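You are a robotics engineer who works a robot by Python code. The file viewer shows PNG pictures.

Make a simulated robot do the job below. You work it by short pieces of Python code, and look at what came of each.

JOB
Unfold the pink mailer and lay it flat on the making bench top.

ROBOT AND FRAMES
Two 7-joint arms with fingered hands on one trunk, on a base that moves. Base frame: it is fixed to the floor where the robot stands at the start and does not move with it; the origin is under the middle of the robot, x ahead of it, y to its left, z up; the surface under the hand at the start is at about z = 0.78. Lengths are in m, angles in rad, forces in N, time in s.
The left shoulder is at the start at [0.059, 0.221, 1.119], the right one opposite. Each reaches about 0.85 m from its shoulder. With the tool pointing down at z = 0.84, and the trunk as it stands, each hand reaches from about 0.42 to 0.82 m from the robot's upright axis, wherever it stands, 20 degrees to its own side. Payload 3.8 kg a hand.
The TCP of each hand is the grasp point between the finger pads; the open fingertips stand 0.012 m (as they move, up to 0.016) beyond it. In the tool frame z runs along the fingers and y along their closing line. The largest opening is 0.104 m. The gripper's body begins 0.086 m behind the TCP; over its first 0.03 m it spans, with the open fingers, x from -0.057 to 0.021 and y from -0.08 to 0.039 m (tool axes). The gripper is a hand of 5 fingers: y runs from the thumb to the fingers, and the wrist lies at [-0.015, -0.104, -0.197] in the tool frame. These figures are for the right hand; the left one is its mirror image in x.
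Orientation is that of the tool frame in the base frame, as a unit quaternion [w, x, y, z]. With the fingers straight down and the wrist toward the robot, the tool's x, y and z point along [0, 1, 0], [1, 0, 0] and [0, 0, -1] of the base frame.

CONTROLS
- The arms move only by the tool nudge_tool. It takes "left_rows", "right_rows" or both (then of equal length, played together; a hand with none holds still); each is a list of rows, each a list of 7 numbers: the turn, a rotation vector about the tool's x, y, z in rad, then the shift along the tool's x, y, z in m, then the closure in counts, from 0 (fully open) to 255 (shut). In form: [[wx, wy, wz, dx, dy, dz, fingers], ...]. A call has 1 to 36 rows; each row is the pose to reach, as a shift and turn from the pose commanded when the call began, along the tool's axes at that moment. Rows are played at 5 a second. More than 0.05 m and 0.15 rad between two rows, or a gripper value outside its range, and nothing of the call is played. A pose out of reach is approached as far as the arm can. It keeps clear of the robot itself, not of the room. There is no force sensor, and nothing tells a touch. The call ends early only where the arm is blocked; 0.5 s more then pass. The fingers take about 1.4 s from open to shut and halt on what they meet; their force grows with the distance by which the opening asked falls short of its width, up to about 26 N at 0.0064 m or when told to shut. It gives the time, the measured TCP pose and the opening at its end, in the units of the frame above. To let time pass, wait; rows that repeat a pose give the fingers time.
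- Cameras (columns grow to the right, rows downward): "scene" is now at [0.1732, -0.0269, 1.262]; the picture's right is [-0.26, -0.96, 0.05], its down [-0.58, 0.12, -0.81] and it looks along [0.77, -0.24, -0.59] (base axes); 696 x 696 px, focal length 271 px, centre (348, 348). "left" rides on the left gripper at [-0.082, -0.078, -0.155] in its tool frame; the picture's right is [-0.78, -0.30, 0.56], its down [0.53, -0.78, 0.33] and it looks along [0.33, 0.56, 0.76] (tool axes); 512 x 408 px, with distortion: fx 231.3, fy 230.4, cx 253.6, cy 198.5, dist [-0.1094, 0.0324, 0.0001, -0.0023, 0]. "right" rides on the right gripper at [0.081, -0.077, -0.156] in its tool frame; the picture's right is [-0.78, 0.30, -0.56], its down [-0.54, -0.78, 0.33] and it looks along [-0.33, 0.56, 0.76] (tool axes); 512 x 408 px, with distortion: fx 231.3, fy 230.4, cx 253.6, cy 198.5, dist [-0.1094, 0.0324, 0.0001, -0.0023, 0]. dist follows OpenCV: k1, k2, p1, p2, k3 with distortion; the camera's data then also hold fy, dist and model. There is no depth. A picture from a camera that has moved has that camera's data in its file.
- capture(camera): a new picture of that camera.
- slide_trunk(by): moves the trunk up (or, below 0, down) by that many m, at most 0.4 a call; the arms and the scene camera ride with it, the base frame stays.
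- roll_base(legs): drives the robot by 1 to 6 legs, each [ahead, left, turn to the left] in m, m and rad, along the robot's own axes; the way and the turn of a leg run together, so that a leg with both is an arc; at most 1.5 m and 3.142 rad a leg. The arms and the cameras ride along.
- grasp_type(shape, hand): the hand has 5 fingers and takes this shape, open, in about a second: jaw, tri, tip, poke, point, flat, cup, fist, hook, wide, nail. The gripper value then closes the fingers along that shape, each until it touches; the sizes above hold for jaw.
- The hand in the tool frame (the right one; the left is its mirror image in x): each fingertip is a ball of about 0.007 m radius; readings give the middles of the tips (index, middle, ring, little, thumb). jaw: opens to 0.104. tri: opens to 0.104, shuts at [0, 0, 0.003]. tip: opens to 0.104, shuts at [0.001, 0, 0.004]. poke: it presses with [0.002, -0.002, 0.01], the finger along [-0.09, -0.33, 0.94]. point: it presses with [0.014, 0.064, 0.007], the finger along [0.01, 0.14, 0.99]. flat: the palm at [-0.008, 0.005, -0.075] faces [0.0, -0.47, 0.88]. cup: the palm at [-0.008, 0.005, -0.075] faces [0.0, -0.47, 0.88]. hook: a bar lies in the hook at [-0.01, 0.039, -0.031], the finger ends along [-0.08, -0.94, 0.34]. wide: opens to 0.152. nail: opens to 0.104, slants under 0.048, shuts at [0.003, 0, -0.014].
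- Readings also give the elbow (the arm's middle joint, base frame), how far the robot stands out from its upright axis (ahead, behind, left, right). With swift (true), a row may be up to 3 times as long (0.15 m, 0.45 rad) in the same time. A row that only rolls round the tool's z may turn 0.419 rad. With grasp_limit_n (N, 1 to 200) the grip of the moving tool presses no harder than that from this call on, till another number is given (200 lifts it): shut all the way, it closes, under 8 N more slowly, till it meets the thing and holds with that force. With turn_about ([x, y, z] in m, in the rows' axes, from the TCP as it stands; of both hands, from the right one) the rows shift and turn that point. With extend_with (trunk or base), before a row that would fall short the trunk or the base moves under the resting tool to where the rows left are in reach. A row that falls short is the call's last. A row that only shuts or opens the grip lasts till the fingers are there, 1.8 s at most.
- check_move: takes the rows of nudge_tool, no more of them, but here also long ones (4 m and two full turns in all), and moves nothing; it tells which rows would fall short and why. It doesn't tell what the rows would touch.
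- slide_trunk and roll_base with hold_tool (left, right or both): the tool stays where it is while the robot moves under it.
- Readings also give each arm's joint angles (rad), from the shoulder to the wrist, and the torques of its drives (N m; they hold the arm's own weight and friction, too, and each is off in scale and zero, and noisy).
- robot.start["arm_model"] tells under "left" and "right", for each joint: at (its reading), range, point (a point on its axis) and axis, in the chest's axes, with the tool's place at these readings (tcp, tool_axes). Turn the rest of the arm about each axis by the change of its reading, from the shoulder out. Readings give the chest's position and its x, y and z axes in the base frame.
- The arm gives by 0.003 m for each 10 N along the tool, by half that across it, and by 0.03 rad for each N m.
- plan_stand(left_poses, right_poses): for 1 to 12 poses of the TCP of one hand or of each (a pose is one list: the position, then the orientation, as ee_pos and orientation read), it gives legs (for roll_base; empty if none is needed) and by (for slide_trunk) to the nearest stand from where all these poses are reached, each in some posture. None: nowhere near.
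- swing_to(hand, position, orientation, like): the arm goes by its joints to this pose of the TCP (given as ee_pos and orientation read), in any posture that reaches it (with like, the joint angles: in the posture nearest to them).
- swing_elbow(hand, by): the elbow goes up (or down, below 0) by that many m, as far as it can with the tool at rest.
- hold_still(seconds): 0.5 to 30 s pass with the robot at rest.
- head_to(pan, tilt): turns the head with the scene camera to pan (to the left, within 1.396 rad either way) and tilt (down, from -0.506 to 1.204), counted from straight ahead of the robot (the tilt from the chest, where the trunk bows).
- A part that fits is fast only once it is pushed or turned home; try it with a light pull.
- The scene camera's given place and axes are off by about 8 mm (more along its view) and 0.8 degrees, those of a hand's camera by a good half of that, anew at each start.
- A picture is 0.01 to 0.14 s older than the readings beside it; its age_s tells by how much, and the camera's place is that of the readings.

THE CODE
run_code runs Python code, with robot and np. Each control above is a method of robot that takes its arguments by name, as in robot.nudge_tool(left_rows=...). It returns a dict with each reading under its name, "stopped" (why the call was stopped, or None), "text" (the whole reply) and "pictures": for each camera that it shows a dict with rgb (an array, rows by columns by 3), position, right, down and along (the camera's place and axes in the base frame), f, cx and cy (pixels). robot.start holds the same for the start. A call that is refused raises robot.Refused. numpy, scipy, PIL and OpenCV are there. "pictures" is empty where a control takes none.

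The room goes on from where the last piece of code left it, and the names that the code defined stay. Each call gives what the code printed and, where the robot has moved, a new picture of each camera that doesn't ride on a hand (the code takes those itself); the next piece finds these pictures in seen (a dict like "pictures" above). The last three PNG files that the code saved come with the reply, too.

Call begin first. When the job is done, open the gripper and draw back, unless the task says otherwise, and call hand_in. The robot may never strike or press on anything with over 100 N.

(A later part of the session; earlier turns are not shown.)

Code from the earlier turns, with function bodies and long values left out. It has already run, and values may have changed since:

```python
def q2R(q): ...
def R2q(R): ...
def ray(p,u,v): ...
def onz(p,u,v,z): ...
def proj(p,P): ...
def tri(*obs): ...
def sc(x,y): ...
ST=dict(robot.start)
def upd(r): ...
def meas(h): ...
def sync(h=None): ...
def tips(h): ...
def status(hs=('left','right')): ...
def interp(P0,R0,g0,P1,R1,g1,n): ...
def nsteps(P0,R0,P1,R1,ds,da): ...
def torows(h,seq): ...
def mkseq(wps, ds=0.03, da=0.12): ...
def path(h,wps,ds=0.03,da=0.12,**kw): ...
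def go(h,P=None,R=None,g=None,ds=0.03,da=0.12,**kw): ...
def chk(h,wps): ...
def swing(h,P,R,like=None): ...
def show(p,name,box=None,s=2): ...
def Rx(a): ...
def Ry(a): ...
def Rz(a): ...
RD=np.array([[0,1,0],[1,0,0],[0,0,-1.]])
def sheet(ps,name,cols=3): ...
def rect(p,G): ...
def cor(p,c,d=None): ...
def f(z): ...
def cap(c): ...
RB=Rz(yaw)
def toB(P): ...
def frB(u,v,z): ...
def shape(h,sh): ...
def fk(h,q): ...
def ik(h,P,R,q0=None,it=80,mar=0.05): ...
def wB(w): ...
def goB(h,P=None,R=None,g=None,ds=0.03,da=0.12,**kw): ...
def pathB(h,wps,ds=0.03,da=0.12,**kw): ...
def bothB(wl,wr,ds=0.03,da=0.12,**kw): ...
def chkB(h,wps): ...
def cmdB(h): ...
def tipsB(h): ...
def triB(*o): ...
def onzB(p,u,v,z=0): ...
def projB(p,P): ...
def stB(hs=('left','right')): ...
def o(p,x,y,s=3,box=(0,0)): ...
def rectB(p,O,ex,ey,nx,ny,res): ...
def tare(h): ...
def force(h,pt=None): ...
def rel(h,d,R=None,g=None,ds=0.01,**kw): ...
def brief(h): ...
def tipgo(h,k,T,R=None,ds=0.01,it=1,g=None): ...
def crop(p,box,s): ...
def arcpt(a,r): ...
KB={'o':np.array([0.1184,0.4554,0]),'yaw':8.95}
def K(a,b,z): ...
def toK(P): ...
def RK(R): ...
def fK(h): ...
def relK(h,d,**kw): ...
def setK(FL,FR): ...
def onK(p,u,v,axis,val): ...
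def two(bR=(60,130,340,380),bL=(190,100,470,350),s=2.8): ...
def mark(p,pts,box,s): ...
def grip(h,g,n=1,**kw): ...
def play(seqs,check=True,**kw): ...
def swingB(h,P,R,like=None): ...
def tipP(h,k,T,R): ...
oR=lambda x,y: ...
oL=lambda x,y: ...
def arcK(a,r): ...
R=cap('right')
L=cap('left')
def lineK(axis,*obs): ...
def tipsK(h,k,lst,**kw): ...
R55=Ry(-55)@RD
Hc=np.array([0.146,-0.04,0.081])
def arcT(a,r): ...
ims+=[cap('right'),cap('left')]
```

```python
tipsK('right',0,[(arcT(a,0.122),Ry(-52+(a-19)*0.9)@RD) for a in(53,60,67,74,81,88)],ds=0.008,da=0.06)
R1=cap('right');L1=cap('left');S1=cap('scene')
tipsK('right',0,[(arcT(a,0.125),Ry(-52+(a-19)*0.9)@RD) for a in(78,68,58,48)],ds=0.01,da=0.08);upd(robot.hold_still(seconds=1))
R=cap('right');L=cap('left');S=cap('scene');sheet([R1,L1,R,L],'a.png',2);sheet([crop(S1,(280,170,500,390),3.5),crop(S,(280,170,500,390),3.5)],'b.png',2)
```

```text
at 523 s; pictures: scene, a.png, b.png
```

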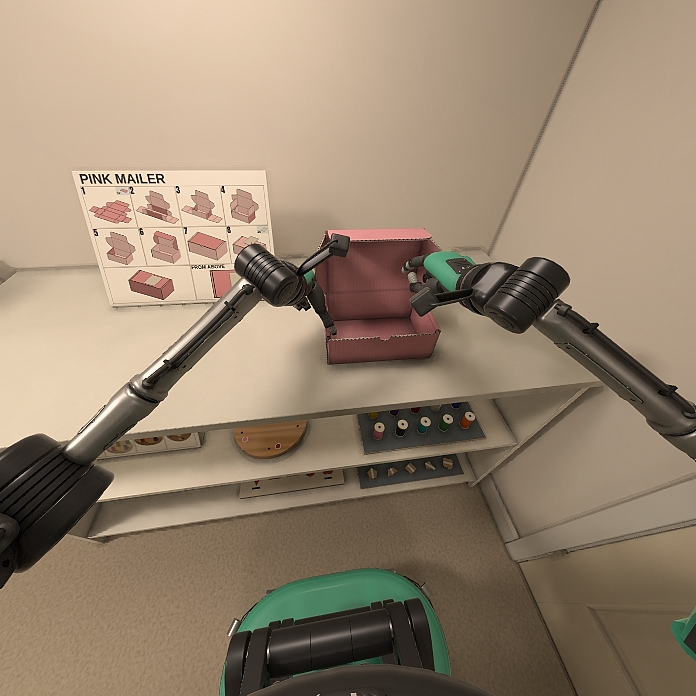

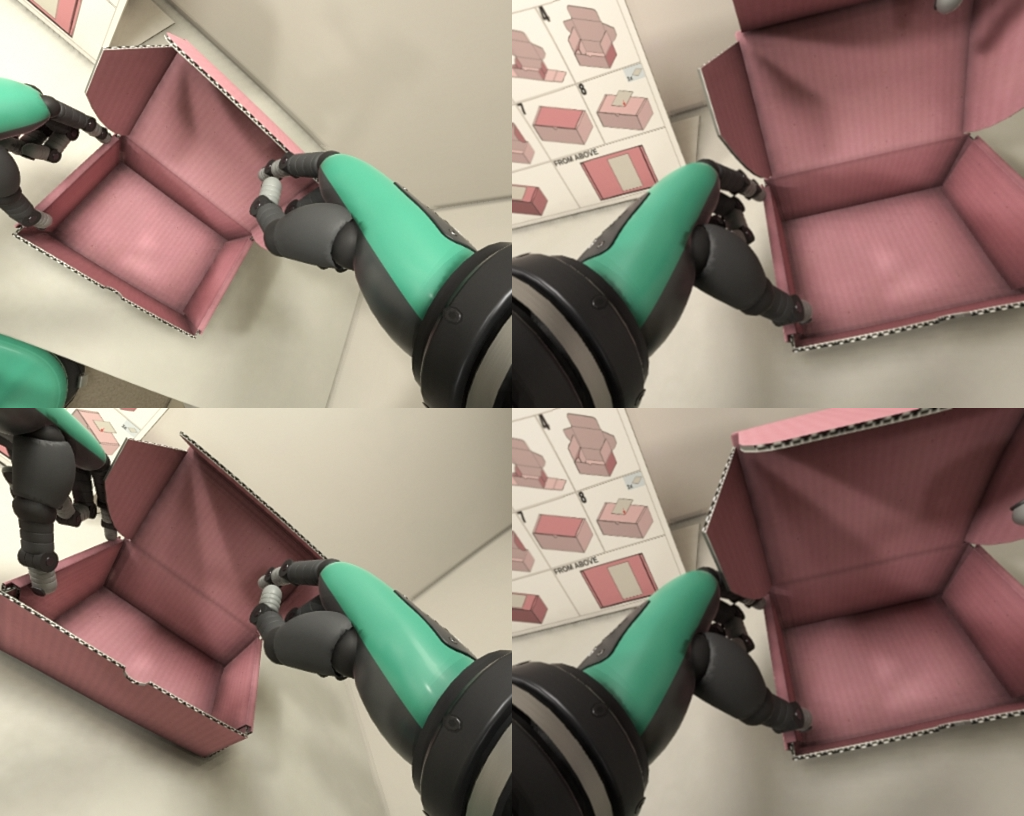

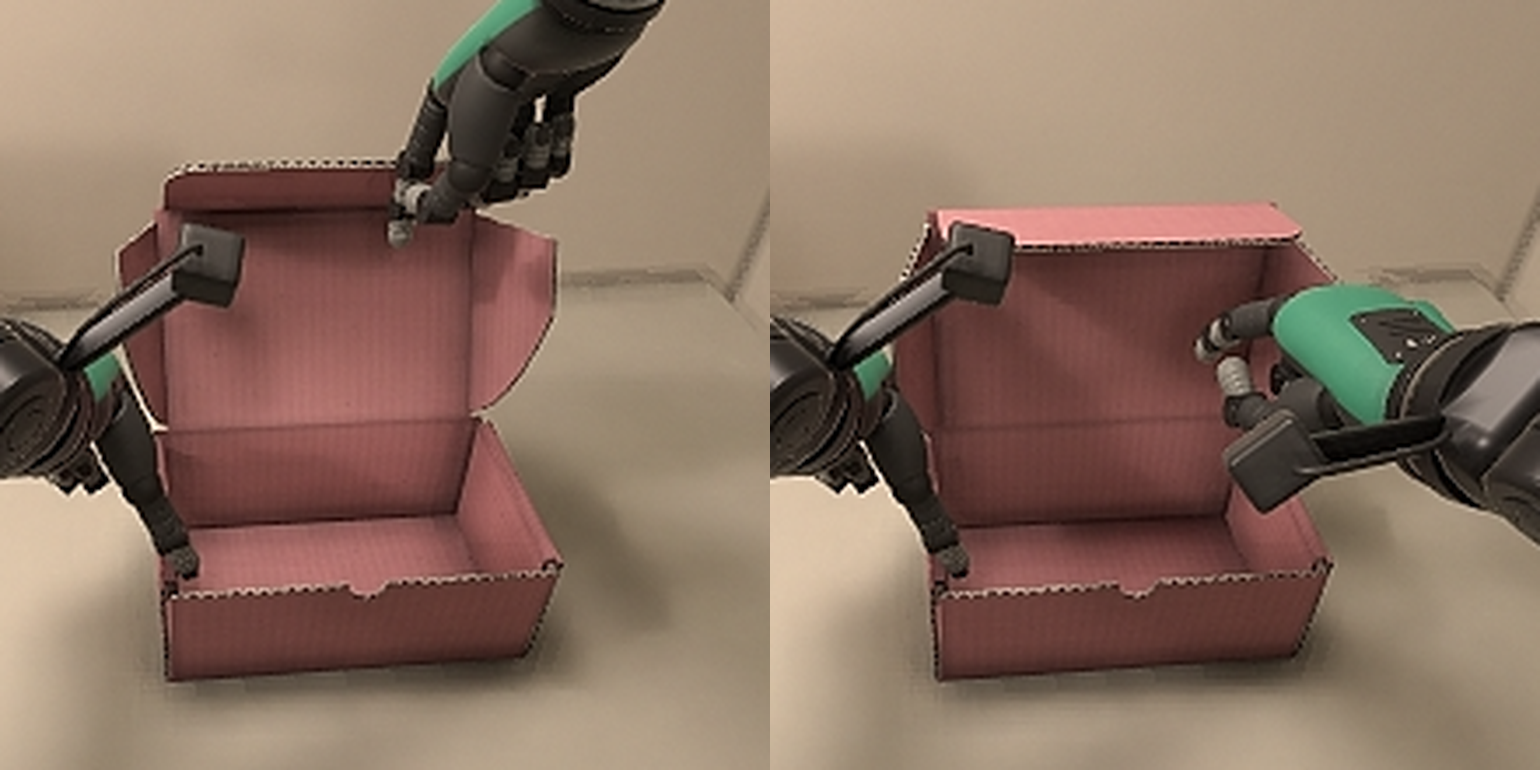

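```python
oS=lambda p,x,y:o(p,x,y,3.5,(280,170))
A=toK(triB(oS(S1,158,211),(L1,741-512,33))[0]);B=toK(triB(oS(S,931-770,211),(L,733-512,437-408))[0]);Hh=toK(triB(oS(S1,170,430),(L1,772-512,178))[0])
print(A,B,Hh,[np.degrees(np.arctan2(X[2]-Hh[2],Hh[0]-X[0])) for X in(A,B)])
relK('left',[0,0,0.02],ds=0.005);pathB('left',[(K(0.04,0.17,0.13),),([0.08,0.68,0.18],Rz(-5)@Rx(-20)@Ry(-10)@RD)],ds=0.02)
goB('right',K(-0.03,-0.10,0.13),RK(Rz(25)@Rx(-10)@Ry(-5)@RD));shape('right','tip')
R=cap('right');L=cap('left');show(R,'r.png',s=3);show(L,'l.png',s=3)
```

```text
[0.2219 0.0875 0.1918] [0.1705 0.0946 0.2124] [0.1374 0.0982 0.0869] [np.float64(128.8204412615007), np.float64(104.74971086364484)]
tip 0.0937 [[0.0004, 0.058, 0.0031], [-0.0084, -0.0032, -0.0484], [-0.0239, -0.0079, -0.0575], [-0.0354, -0.0093, -0.0639], [0.0015, -0.0559, 0.0031]]
at 533 s; pictures: scene, r.png, l.png
```

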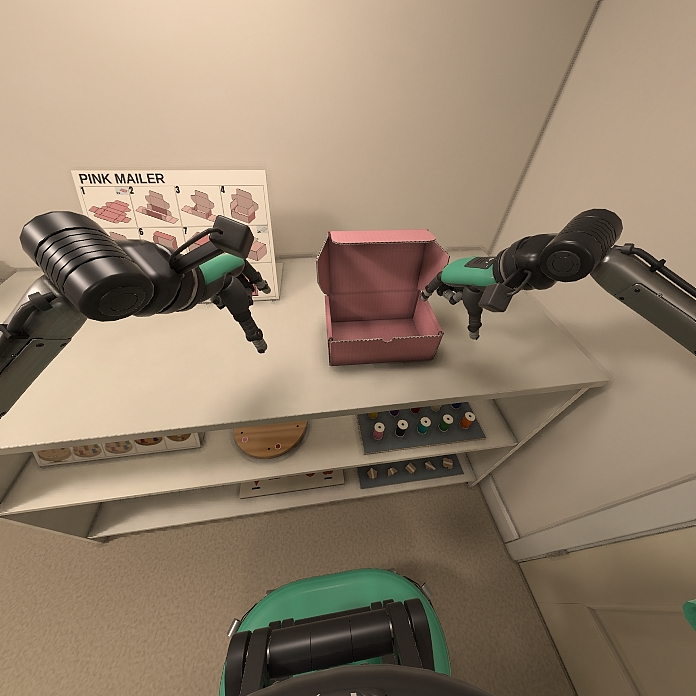

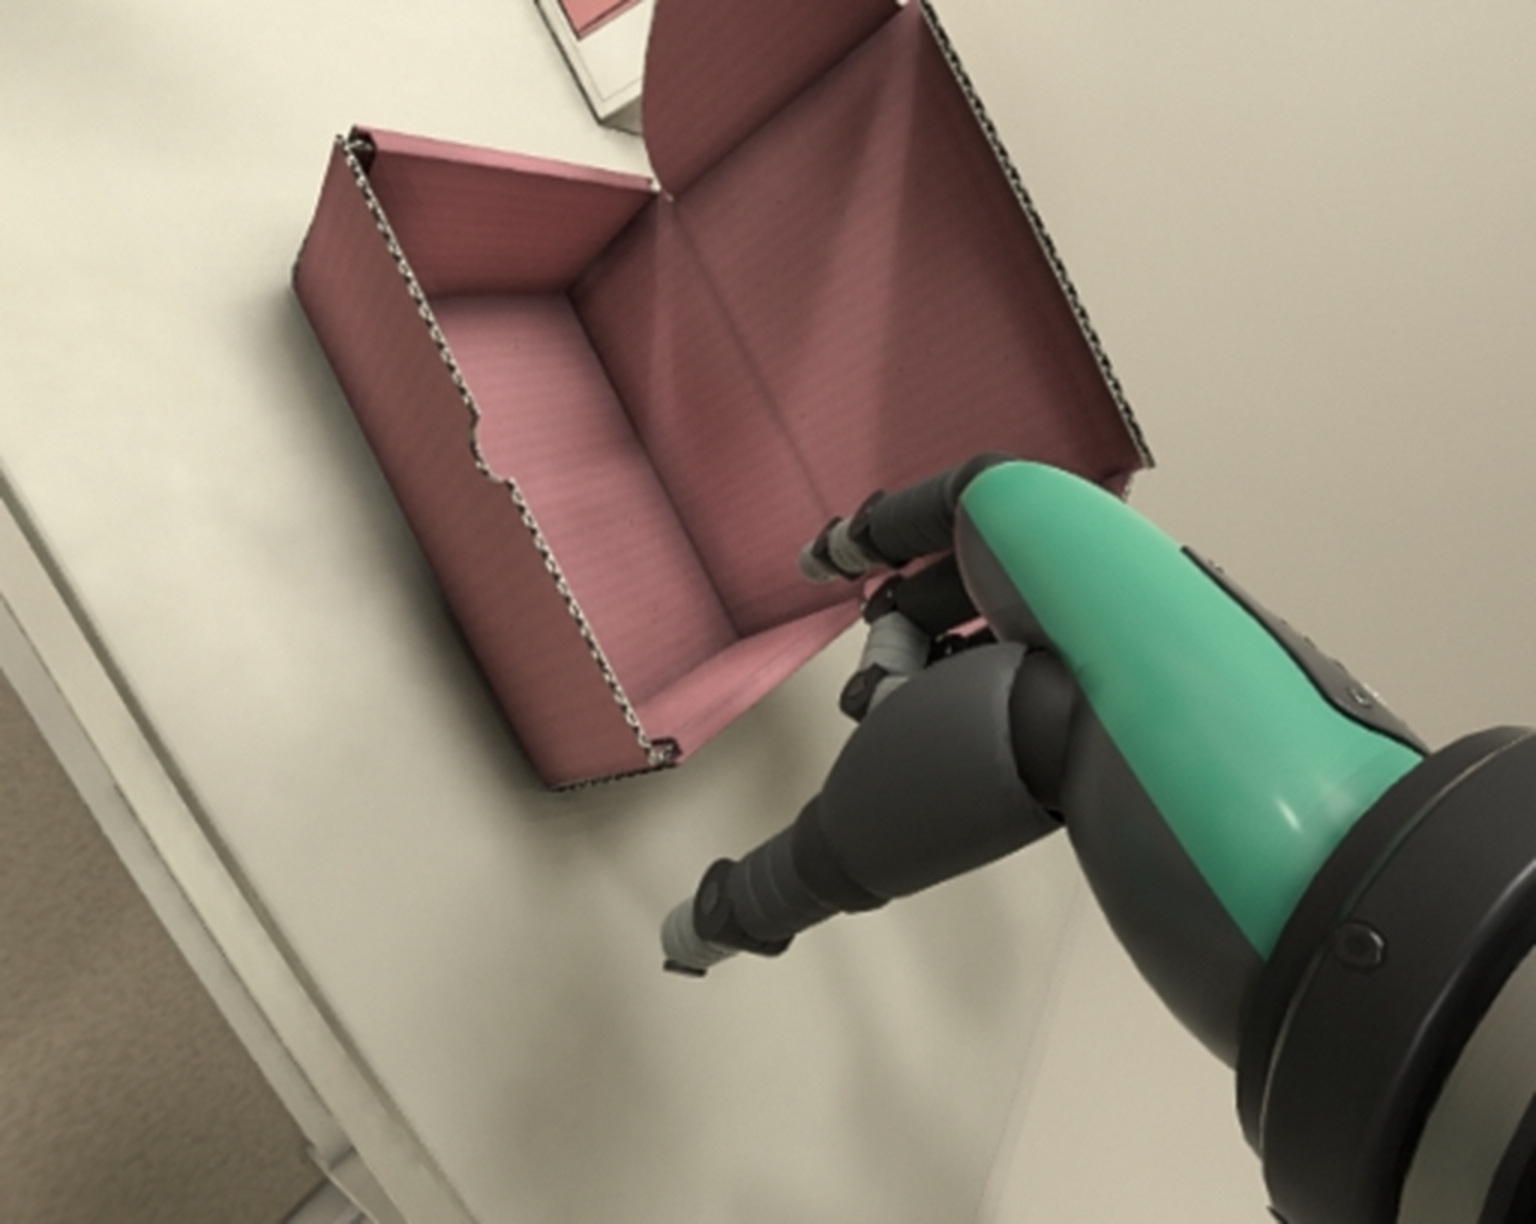

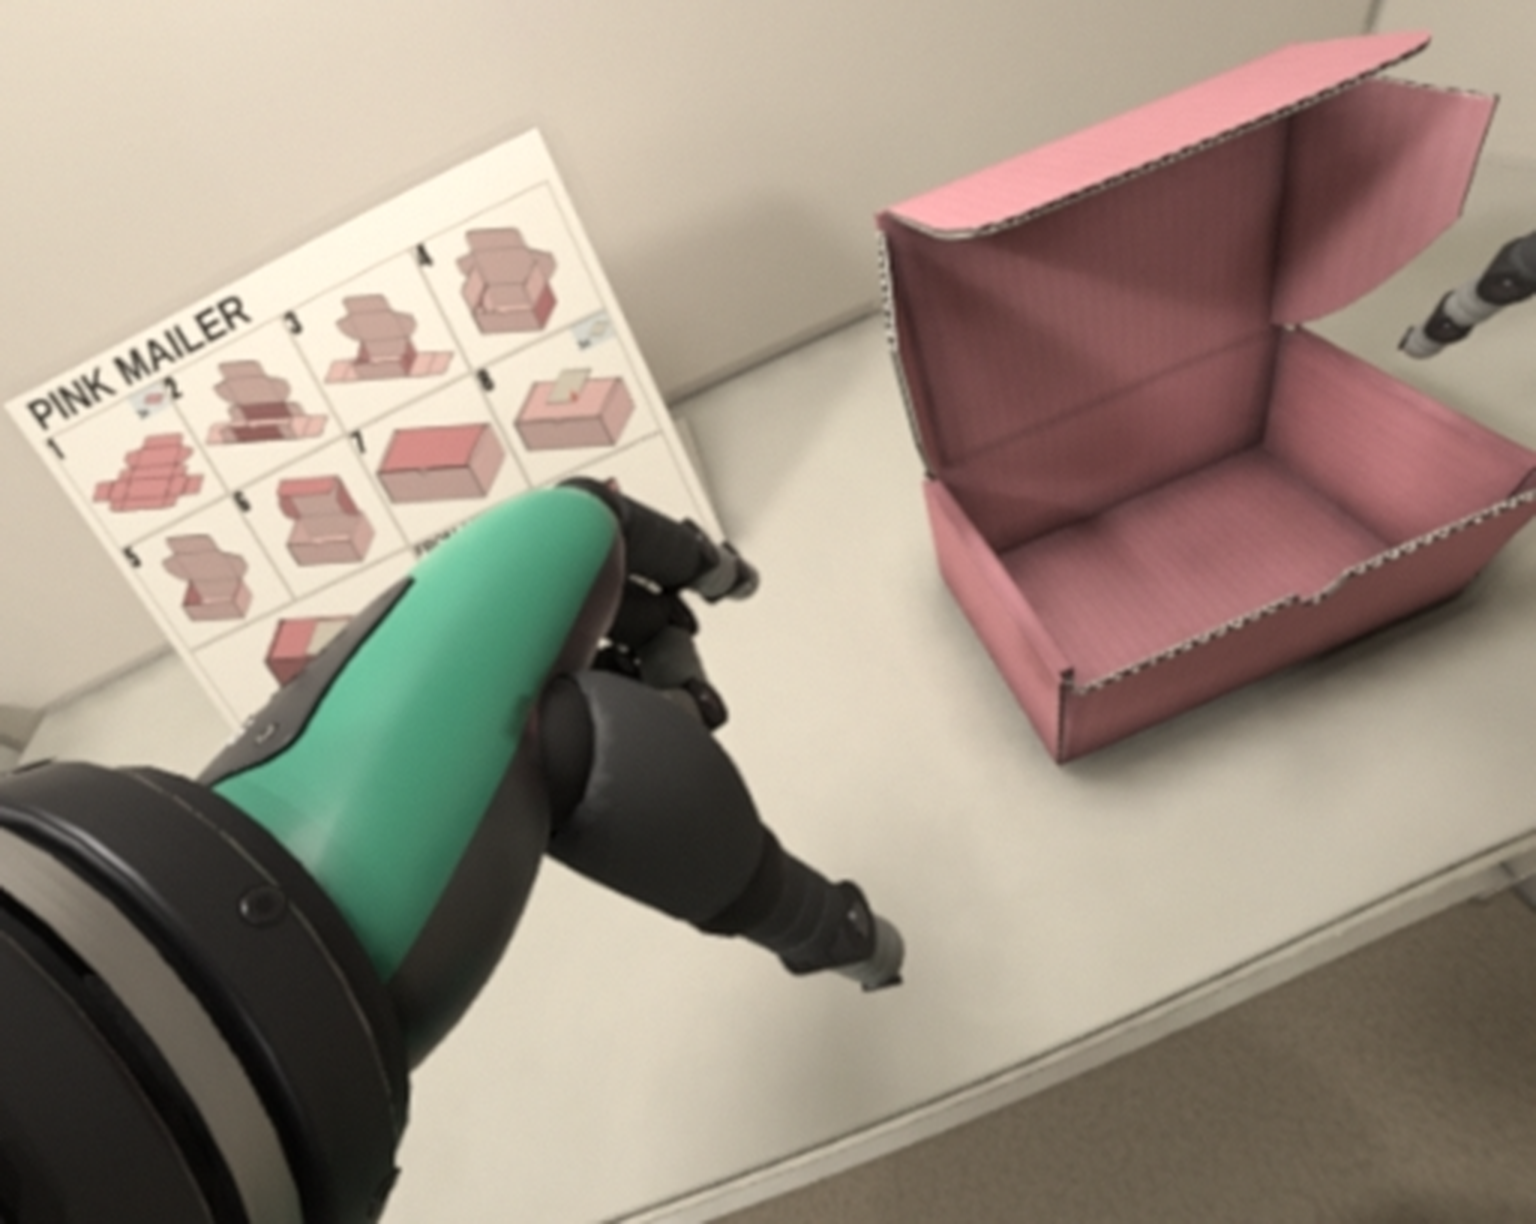

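```python
FL=(onzB(*o(R,293,283))+onzB(*o(L,1062,766)))/2;FR=onzB(*o(R,548,790));print(onzB(*o(R,293,283)),onzB(*o(L,1062,766)),FR);setK(FL,FR)
S=cap('scene');show(S,'a.png',box=(300,210,480,390),s=7)
print('inner BL',toK(triB(o(R,567,291),o(L,975,565))[0]),toK(onzB(*o(R,567,291),0.003)),'inner BR',toK(triB(o(R,739,637),o(L,1263,444))[0]))
print('hingeR',toK(triB(o(R,864,598),o(L,1281,330))[0]),'hingeL',onK(*o(R,672,198),1,0.103))
print('lid TL',onK(*o(R,912,8),1,0.102),onK(*o(L,880,214),1,0.103),'TR',onK(*o(L,1292,45),1,-0.103))
```

```text
[0.1092 0.5786 0.    ] [0.1068 0.5796 0.    ] [0.0999 0.352  0.    ]
{'o': array([0.104 , 0.4656, 0.    ]), 'yaw': -2.033591736325033} 0.22715822863435203
inner BL [0.1264 0.0979 0.0146] [0.1385 0.1056 0.003 ] inner BR [ 0.131  -0.1021  0.0074]
hingeR [ 0.1439 -0.1082  0.0794] hingeL [0.1464 0.103  0.0834]
lid TL [0.1719 0.102  0.2088] [0.1617 0.103  0.2166] TR [ 0.1695 -0.103   0.2129]
at 535 s; pictures: a.png
```

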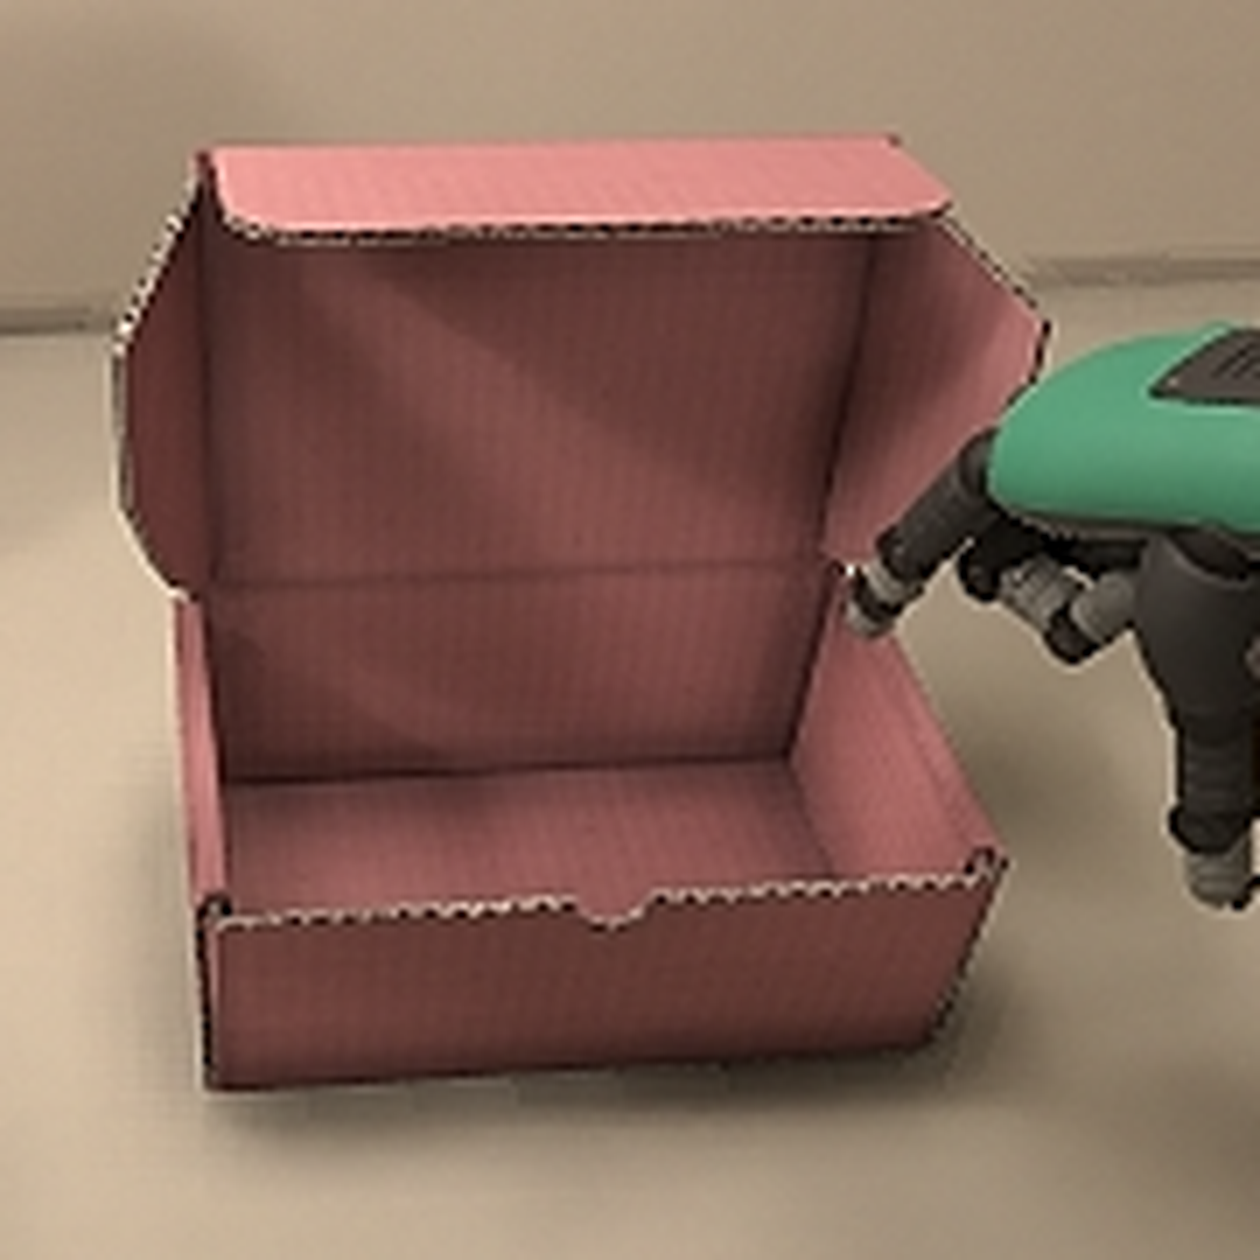

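```python
print(brief('left')); print(brief('right'))
ps=cap('scene'); pl=cap('left'); pr=cap('right')
show(ps,'s.png',(200,200,560,560),3)
show(pl,'l.png',None,2)
show(pr,'r.png',None,2)
```

```text
l cmd [0.08 0.68 0.18] err [-0.0013  0.0013 -0.0029] idx [0.1341 0.6789 0.1833] th [0.0209 0.6824 0.1655] F [ 3.8 -0.2 -5.2]
None
r cmd [0.0987 0.3582 0.13  ] err [-0.001   0.0006  0.0027] idx [0.1482 0.3874 0.1346] th [0.0491 0.3321 0.1246] F [-4.5 -0.3  4.1]
None
at 537 s; pictures: s.png, l.png, r.png
```

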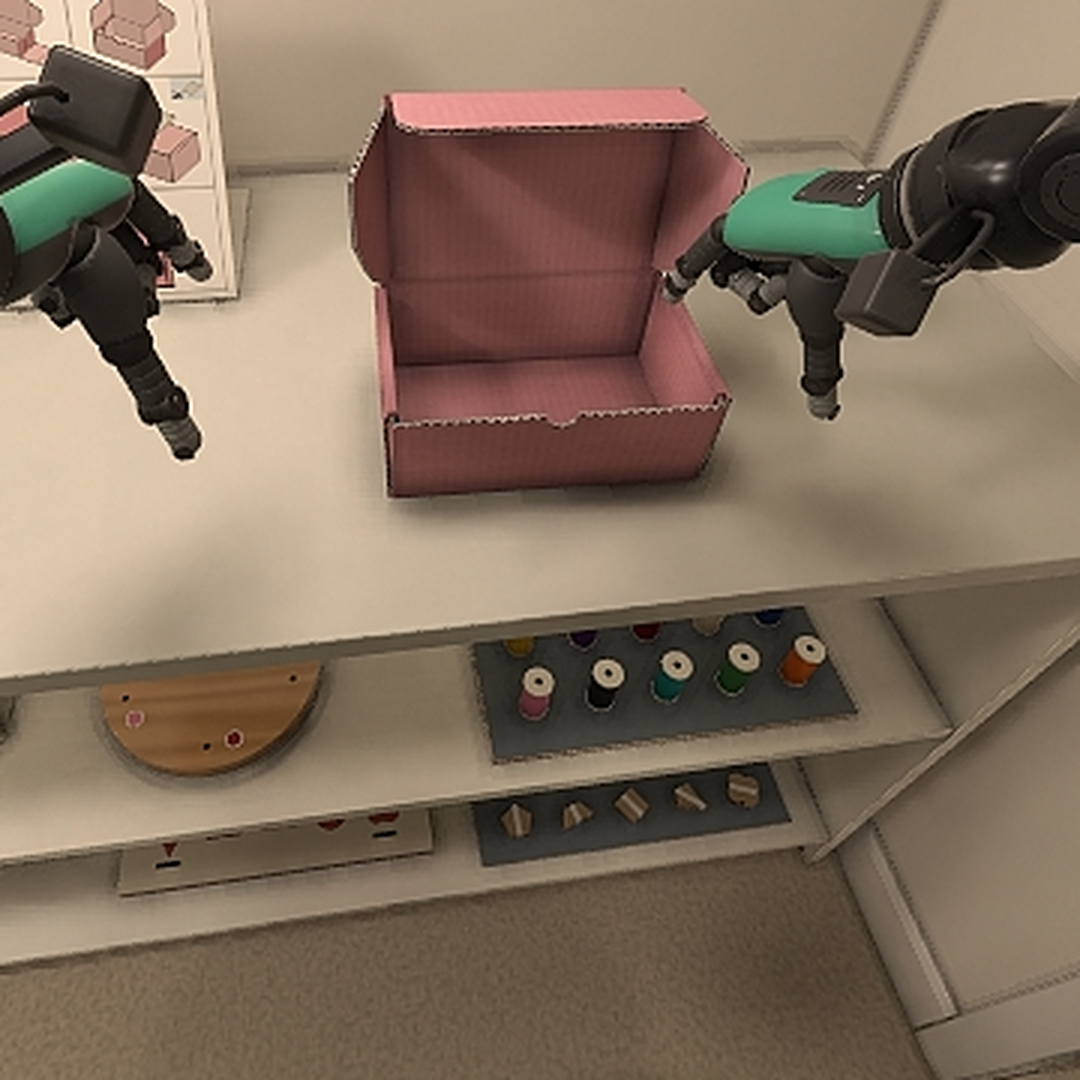

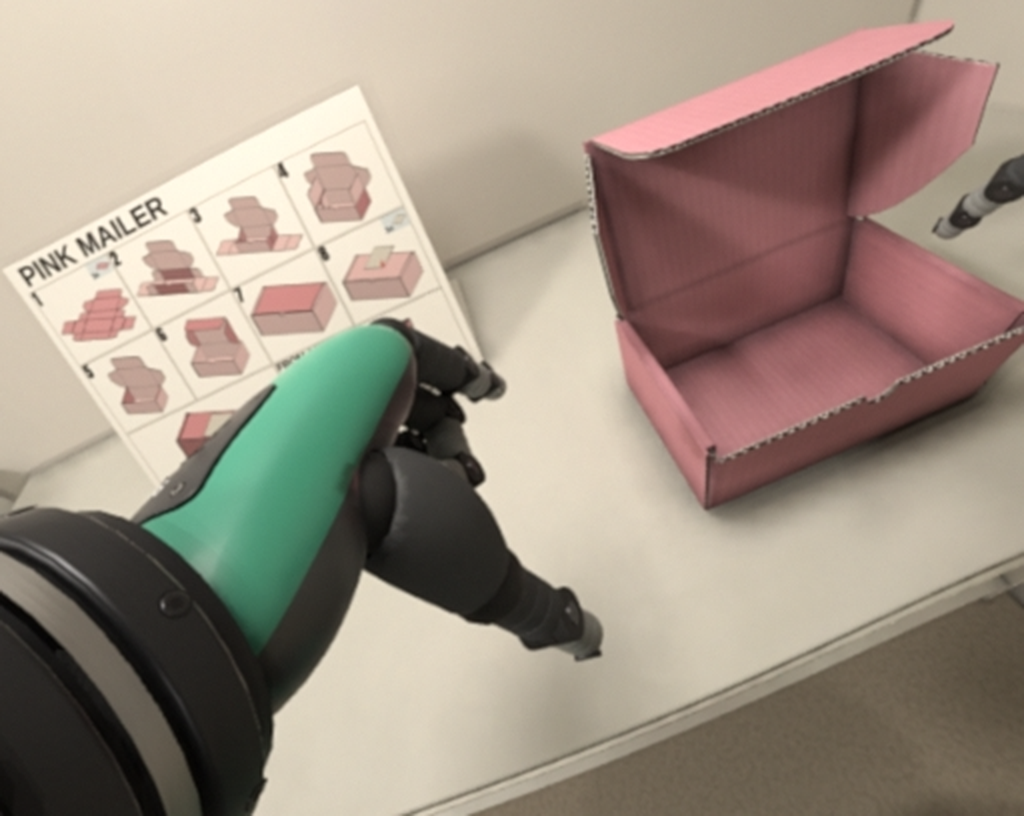

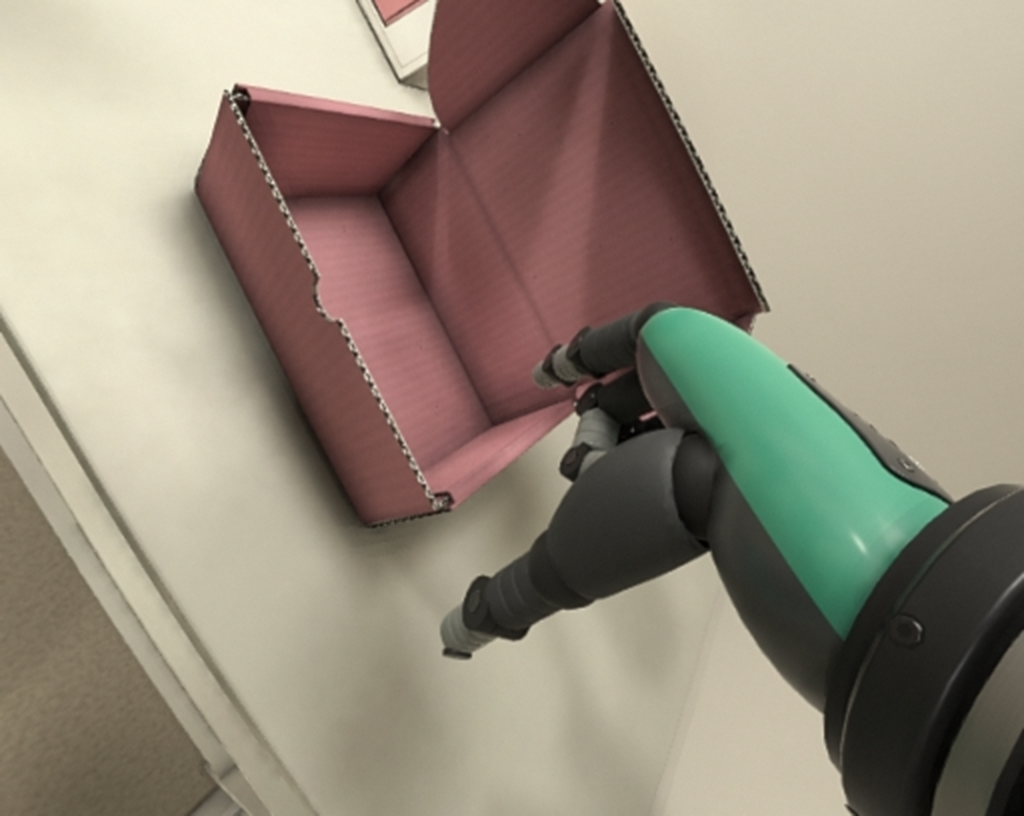

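```python
def tK(h): return np.round(np.array([toK(t) for t in tipsB(h)]),4)
def bK(h):
    t=tK(h); print(h[0],'cmdK',np.round(toK(cmdB(h)[0]),4),'idx',t[0],'th',t[4],'F',fK(h),'q',np.round(ST[h+'_joint angles'],2))
def goK(h,P,R,g=None,**kw): return goB(h,K(*P),RK(R),g,**kw)
goK('right',(-0.04,-0.16,0.14),Rz(10)@Ry(-35)@RD)
shape('right','point')
RLh=Rz(-15)@Rx(-10)@RD
goK('left',(0.0,0.17,0.17),RLh,255)
grip('left',255,2,grasp_limit_n=20)
goK('left',(0.025,0.035,0.12),RLh)
bK('left');bK('right'); print(ST['left_fingertips'])
goK('left',(0.055,0.035,0.06),RLh,ds=0.02)
tare('left')
pl=cap('left'); pr=cap('right'); show(pl,'l.png',None,2); show(pr,'r.png',None,2)
```

```text
point 0.0002 [[0.0149, 0.0652, -0.0016], [-0.0104, -0.0087, -0.0514], [-0.0252, -0.0099, -0.0578], [-0.0387, -0.011, -0.0593], [0.0196, 0.0337, -0.0272]]
l cmdK [0.025 0.035 0.12 ] idx [0.028  0.0315 0.1159] th [0.0202 0.0365 0.1163] F [ 1.5 -1.6 -3. ] q [ 1.23  0.1  -0.99  1.52  0.6  -1.43  0.84]
r cmdK [-0.04 -0.16  0.14] idx [ 0.0043 -0.1369  0.1783] th [-0.0361 -0.1396  0.1821] F [-15.7  -5.1   5. ] q [ 0.86  1.85 -1.07  2.41 -0.23 -0.48  1.85]
[[-0.0021, 0.003, 0.0042], [0.0088, -0.0043, -0.0489], [0.0249, -0.0068, -0.0567], [0.0368, -0.0081, -0.0633], [0.0006, -0.0058, 0.0034]]
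at 548 s; pictures: scene, l.png, r.png
```

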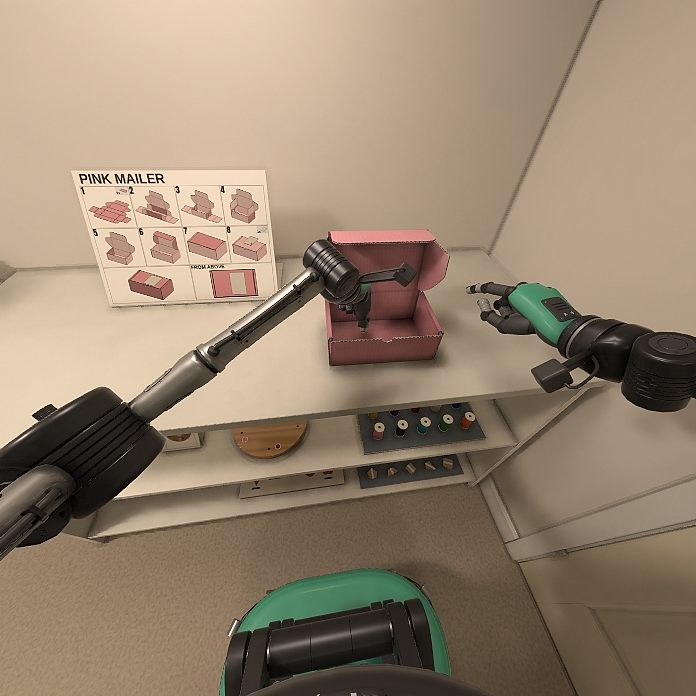

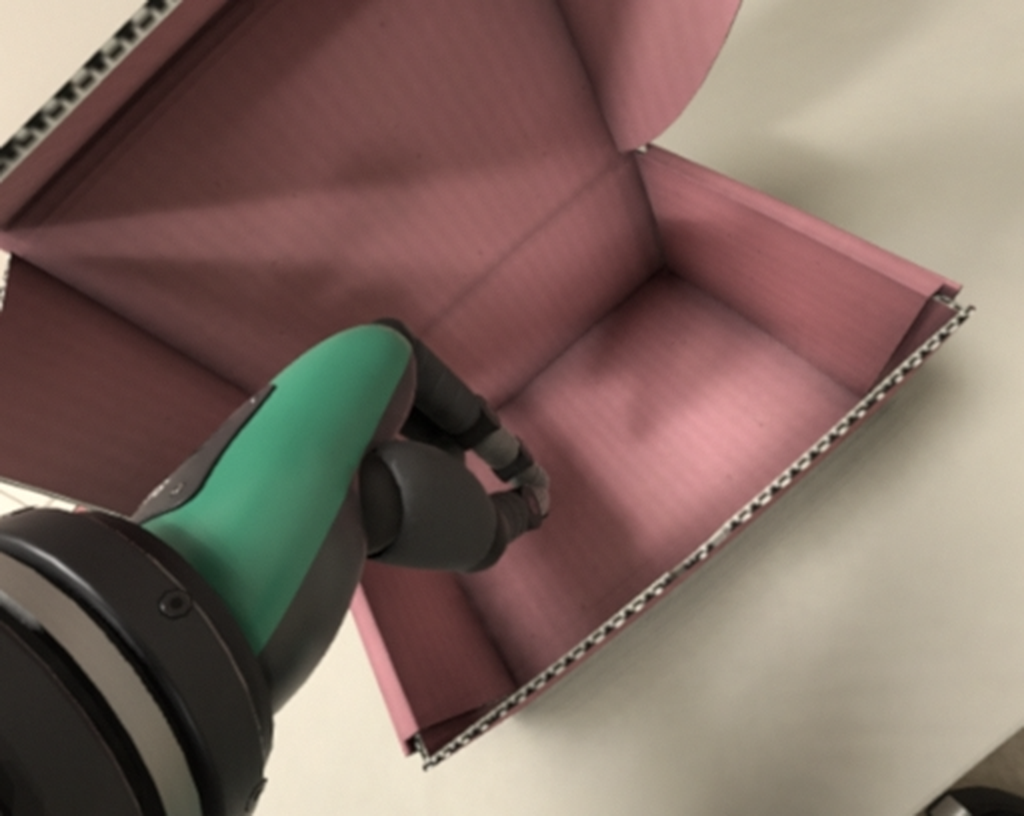

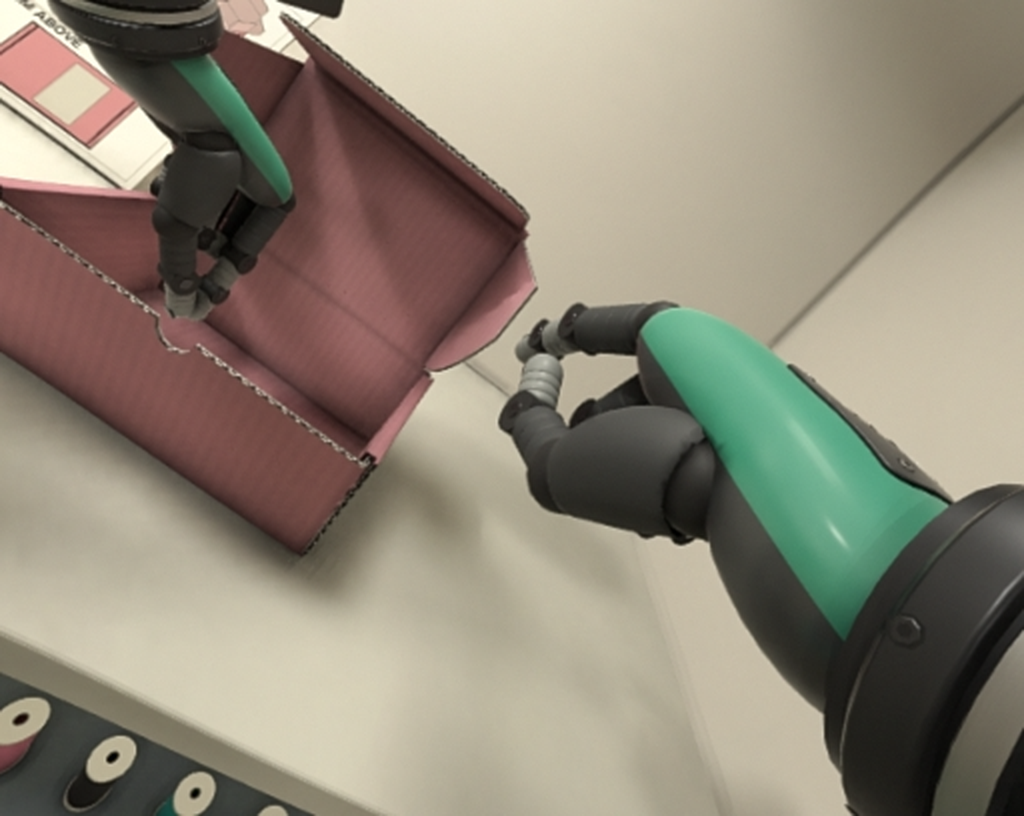

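```python
print('elbow',toB(ST['right_elbow']), ST['stands out'])
goK('left',(0.06,0.035,0.02),RLh,ds=0.015); bK('left'); tare('left')
for z in (0.014,0.010,0.006):
    goK('left',(0.06,0.035,z),RLh,ds=0.004); bK('left')
ps=cap('scene')
print('flap top', toK(triB(o(pr,537,288,2),o(ps,449,251,1))[0]) if True else '')
pl=cap('left'); show(pl,'l.png',(300,50,512,260),5)
show(ps,'s.png',(310,210,500,380),5)
```

```text
elbow [-0.3948  0.112   0.3795] [0.647, 0.364, 0.337, 0.58]
l cmdK [0.06  0.035 0.02 ] idx [0.0621 0.0328 0.0155] th [0.0568 0.0396 0.0171] F [-0.4 -0.1  0.8] q [ 1.14  0.08 -1.06  1.28  0.54 -1.16  0.78]
l cmdK [0.06  0.035 0.014] idx [0.0603 0.0309 0.011 ] th [0.055  0.0377 0.0126] F [ 0.1  0.6 -2.1] q [ 1.14  0.07 -1.06  1.28  0.53 -1.15  0.78]
l cmdK [0.06  0.035 0.01 ] idx [0.0609 0.0314 0.0104] th [0.0545 0.0373 0.0124] F [ 1.5 -0.8 -8.5] q [ 1.14  0.07 -1.06  1.27  0.53 -1.14  0.78]
l cmdK [0.06  0.035 0.006] idx [0.062  0.0326 0.0104] th [0.0556 0.0385 0.0124] F [  1.5  -1.  -12.8] q [ 1.14  0.07 -1.06  1.27  0.53 -1.14  0.78]
flap top [ 0.1097 -0.1311  0.1946]
at 551 s; pictures: scene, l.png, s.png
```

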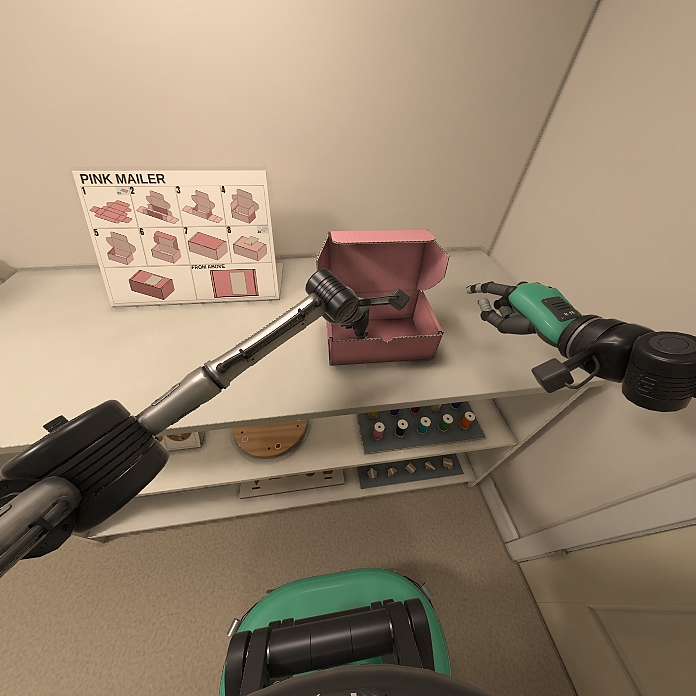

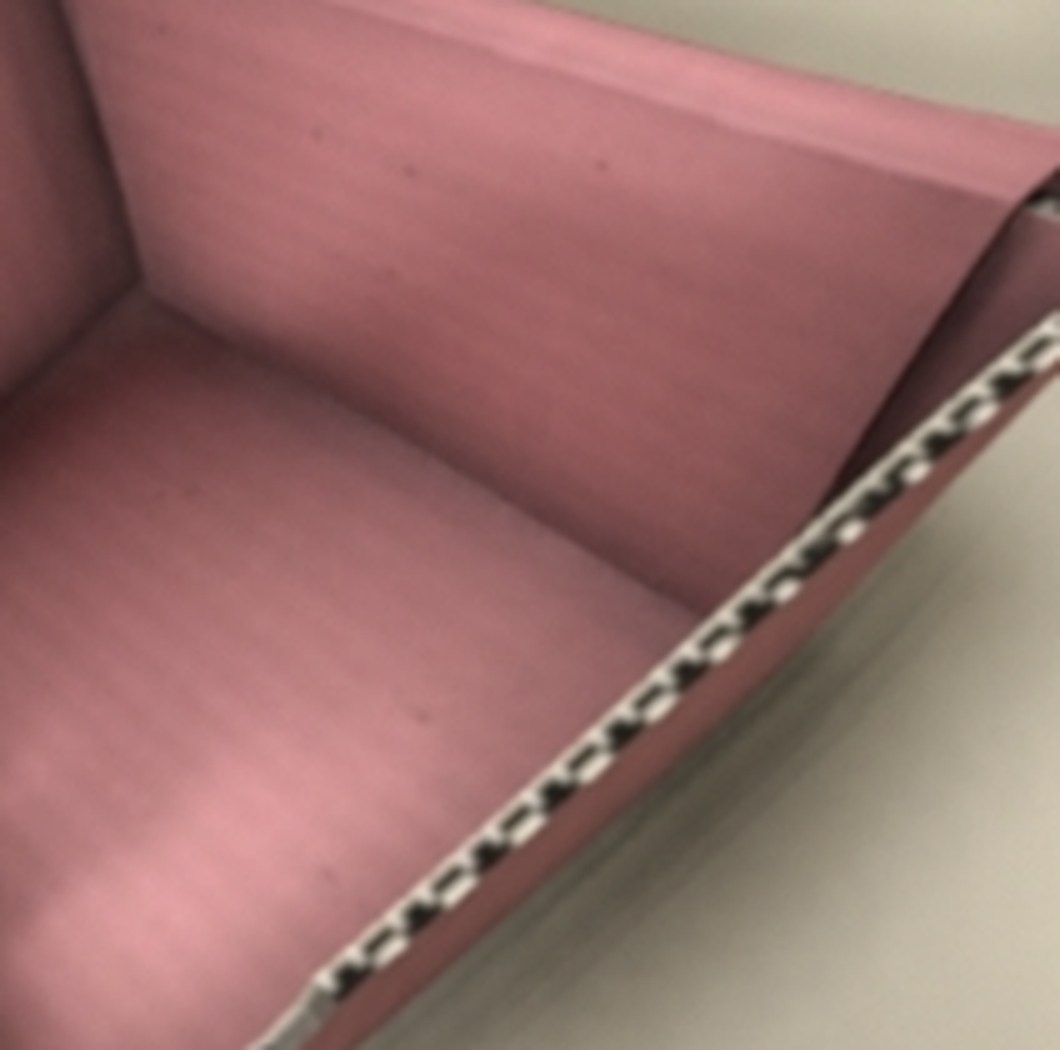

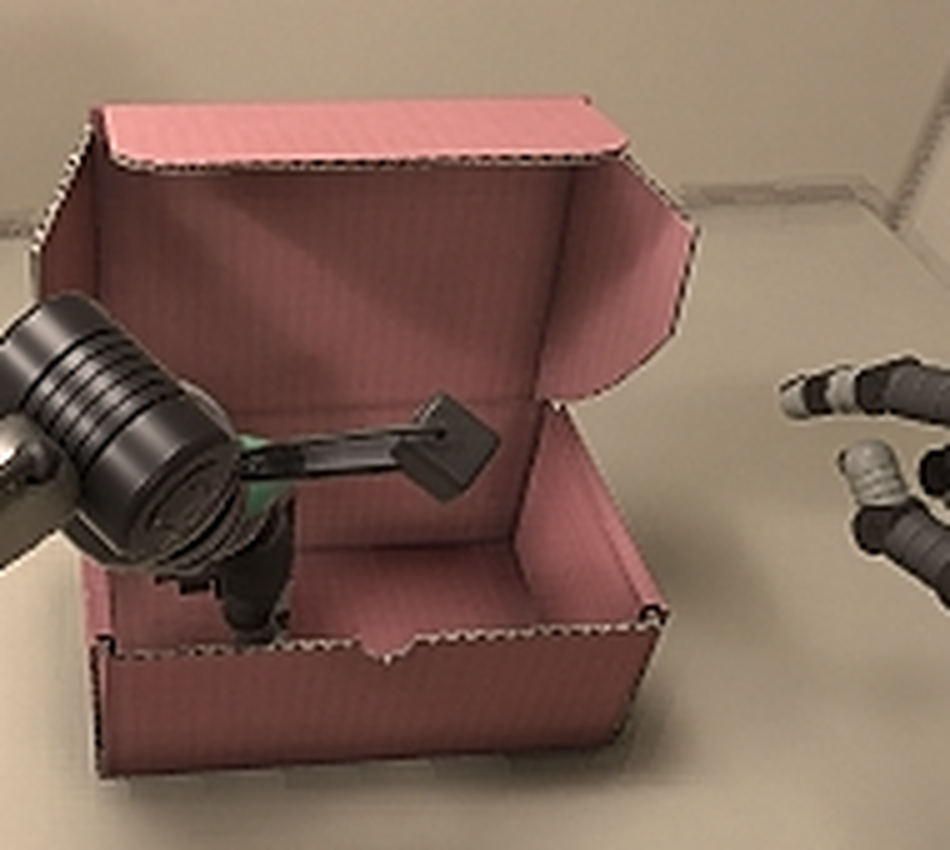

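```python
def dustT(sg,phi,r=0.045,s=0.06,lean=10,off=0.009):
    t=np.array([np.sin(np.radians(lean)),0,np.cos(np.radians(lean))]); n=np.array([-t[2],0,t[0]])
    p=np.radians(phi); d=np.cos(p)*np.array([0,sg,0])+np.sin(p)*n; m=np.cos(p)*n+np.sin(p)*np.array([0,-sg,0])
    return np.array([0.145,sg*0.103,0.081])+s*t+r*d+off*m
Rp=lambda sg,y: Rz(-sg*y)@Ry(-35)@RD
print(dustT(-1,75))
tipsK('right',0,[((0.06,-0.105,0.155),Rp(-1,0)),(dustT(-1,75),Rp(-1,0))],ds=0.02)
bK('right')
pr=cap('right'); 
tipsK('right',0,[(dustT(-1,p),Rp(-1,(75-p)*0.25)) for p in (60,45,30,15,0)],ds=0.012)
bK('right')
pr2=cap('right'); ps=cap('scene')
sheet([crop(pr,(100,40,400,300),2.5),crop(pr2,(100,40,400,300),2.5)],'r.png',2)
show(ps,'s.png',(310,210,560,400),4)
```

```text
[ 0.1103 -0.106   0.148 ]
r cmdK [ 0.0598 -0.1202  0.1124] idx [ 0.1073 -0.1048  0.1466] th [ 0.0671 -0.1006  0.1503] F [-22.1  -2.4  10.4] q [ 0.86  1.28 -0.95  2.13  0.02 -0.83  1.4 ]
r cmdK [ 0.1033 -0.1777  0.106 ] idx [ 0.1464 -0.148   0.1454] th [ 0.1056 -0.156   0.148 ] F [-9.6  1.   3.5] q [ 1.18  1.36 -1.25  1.76  0.62 -0.14  0.81]
at 555 s; pictures: scene, r.png, s.png
```

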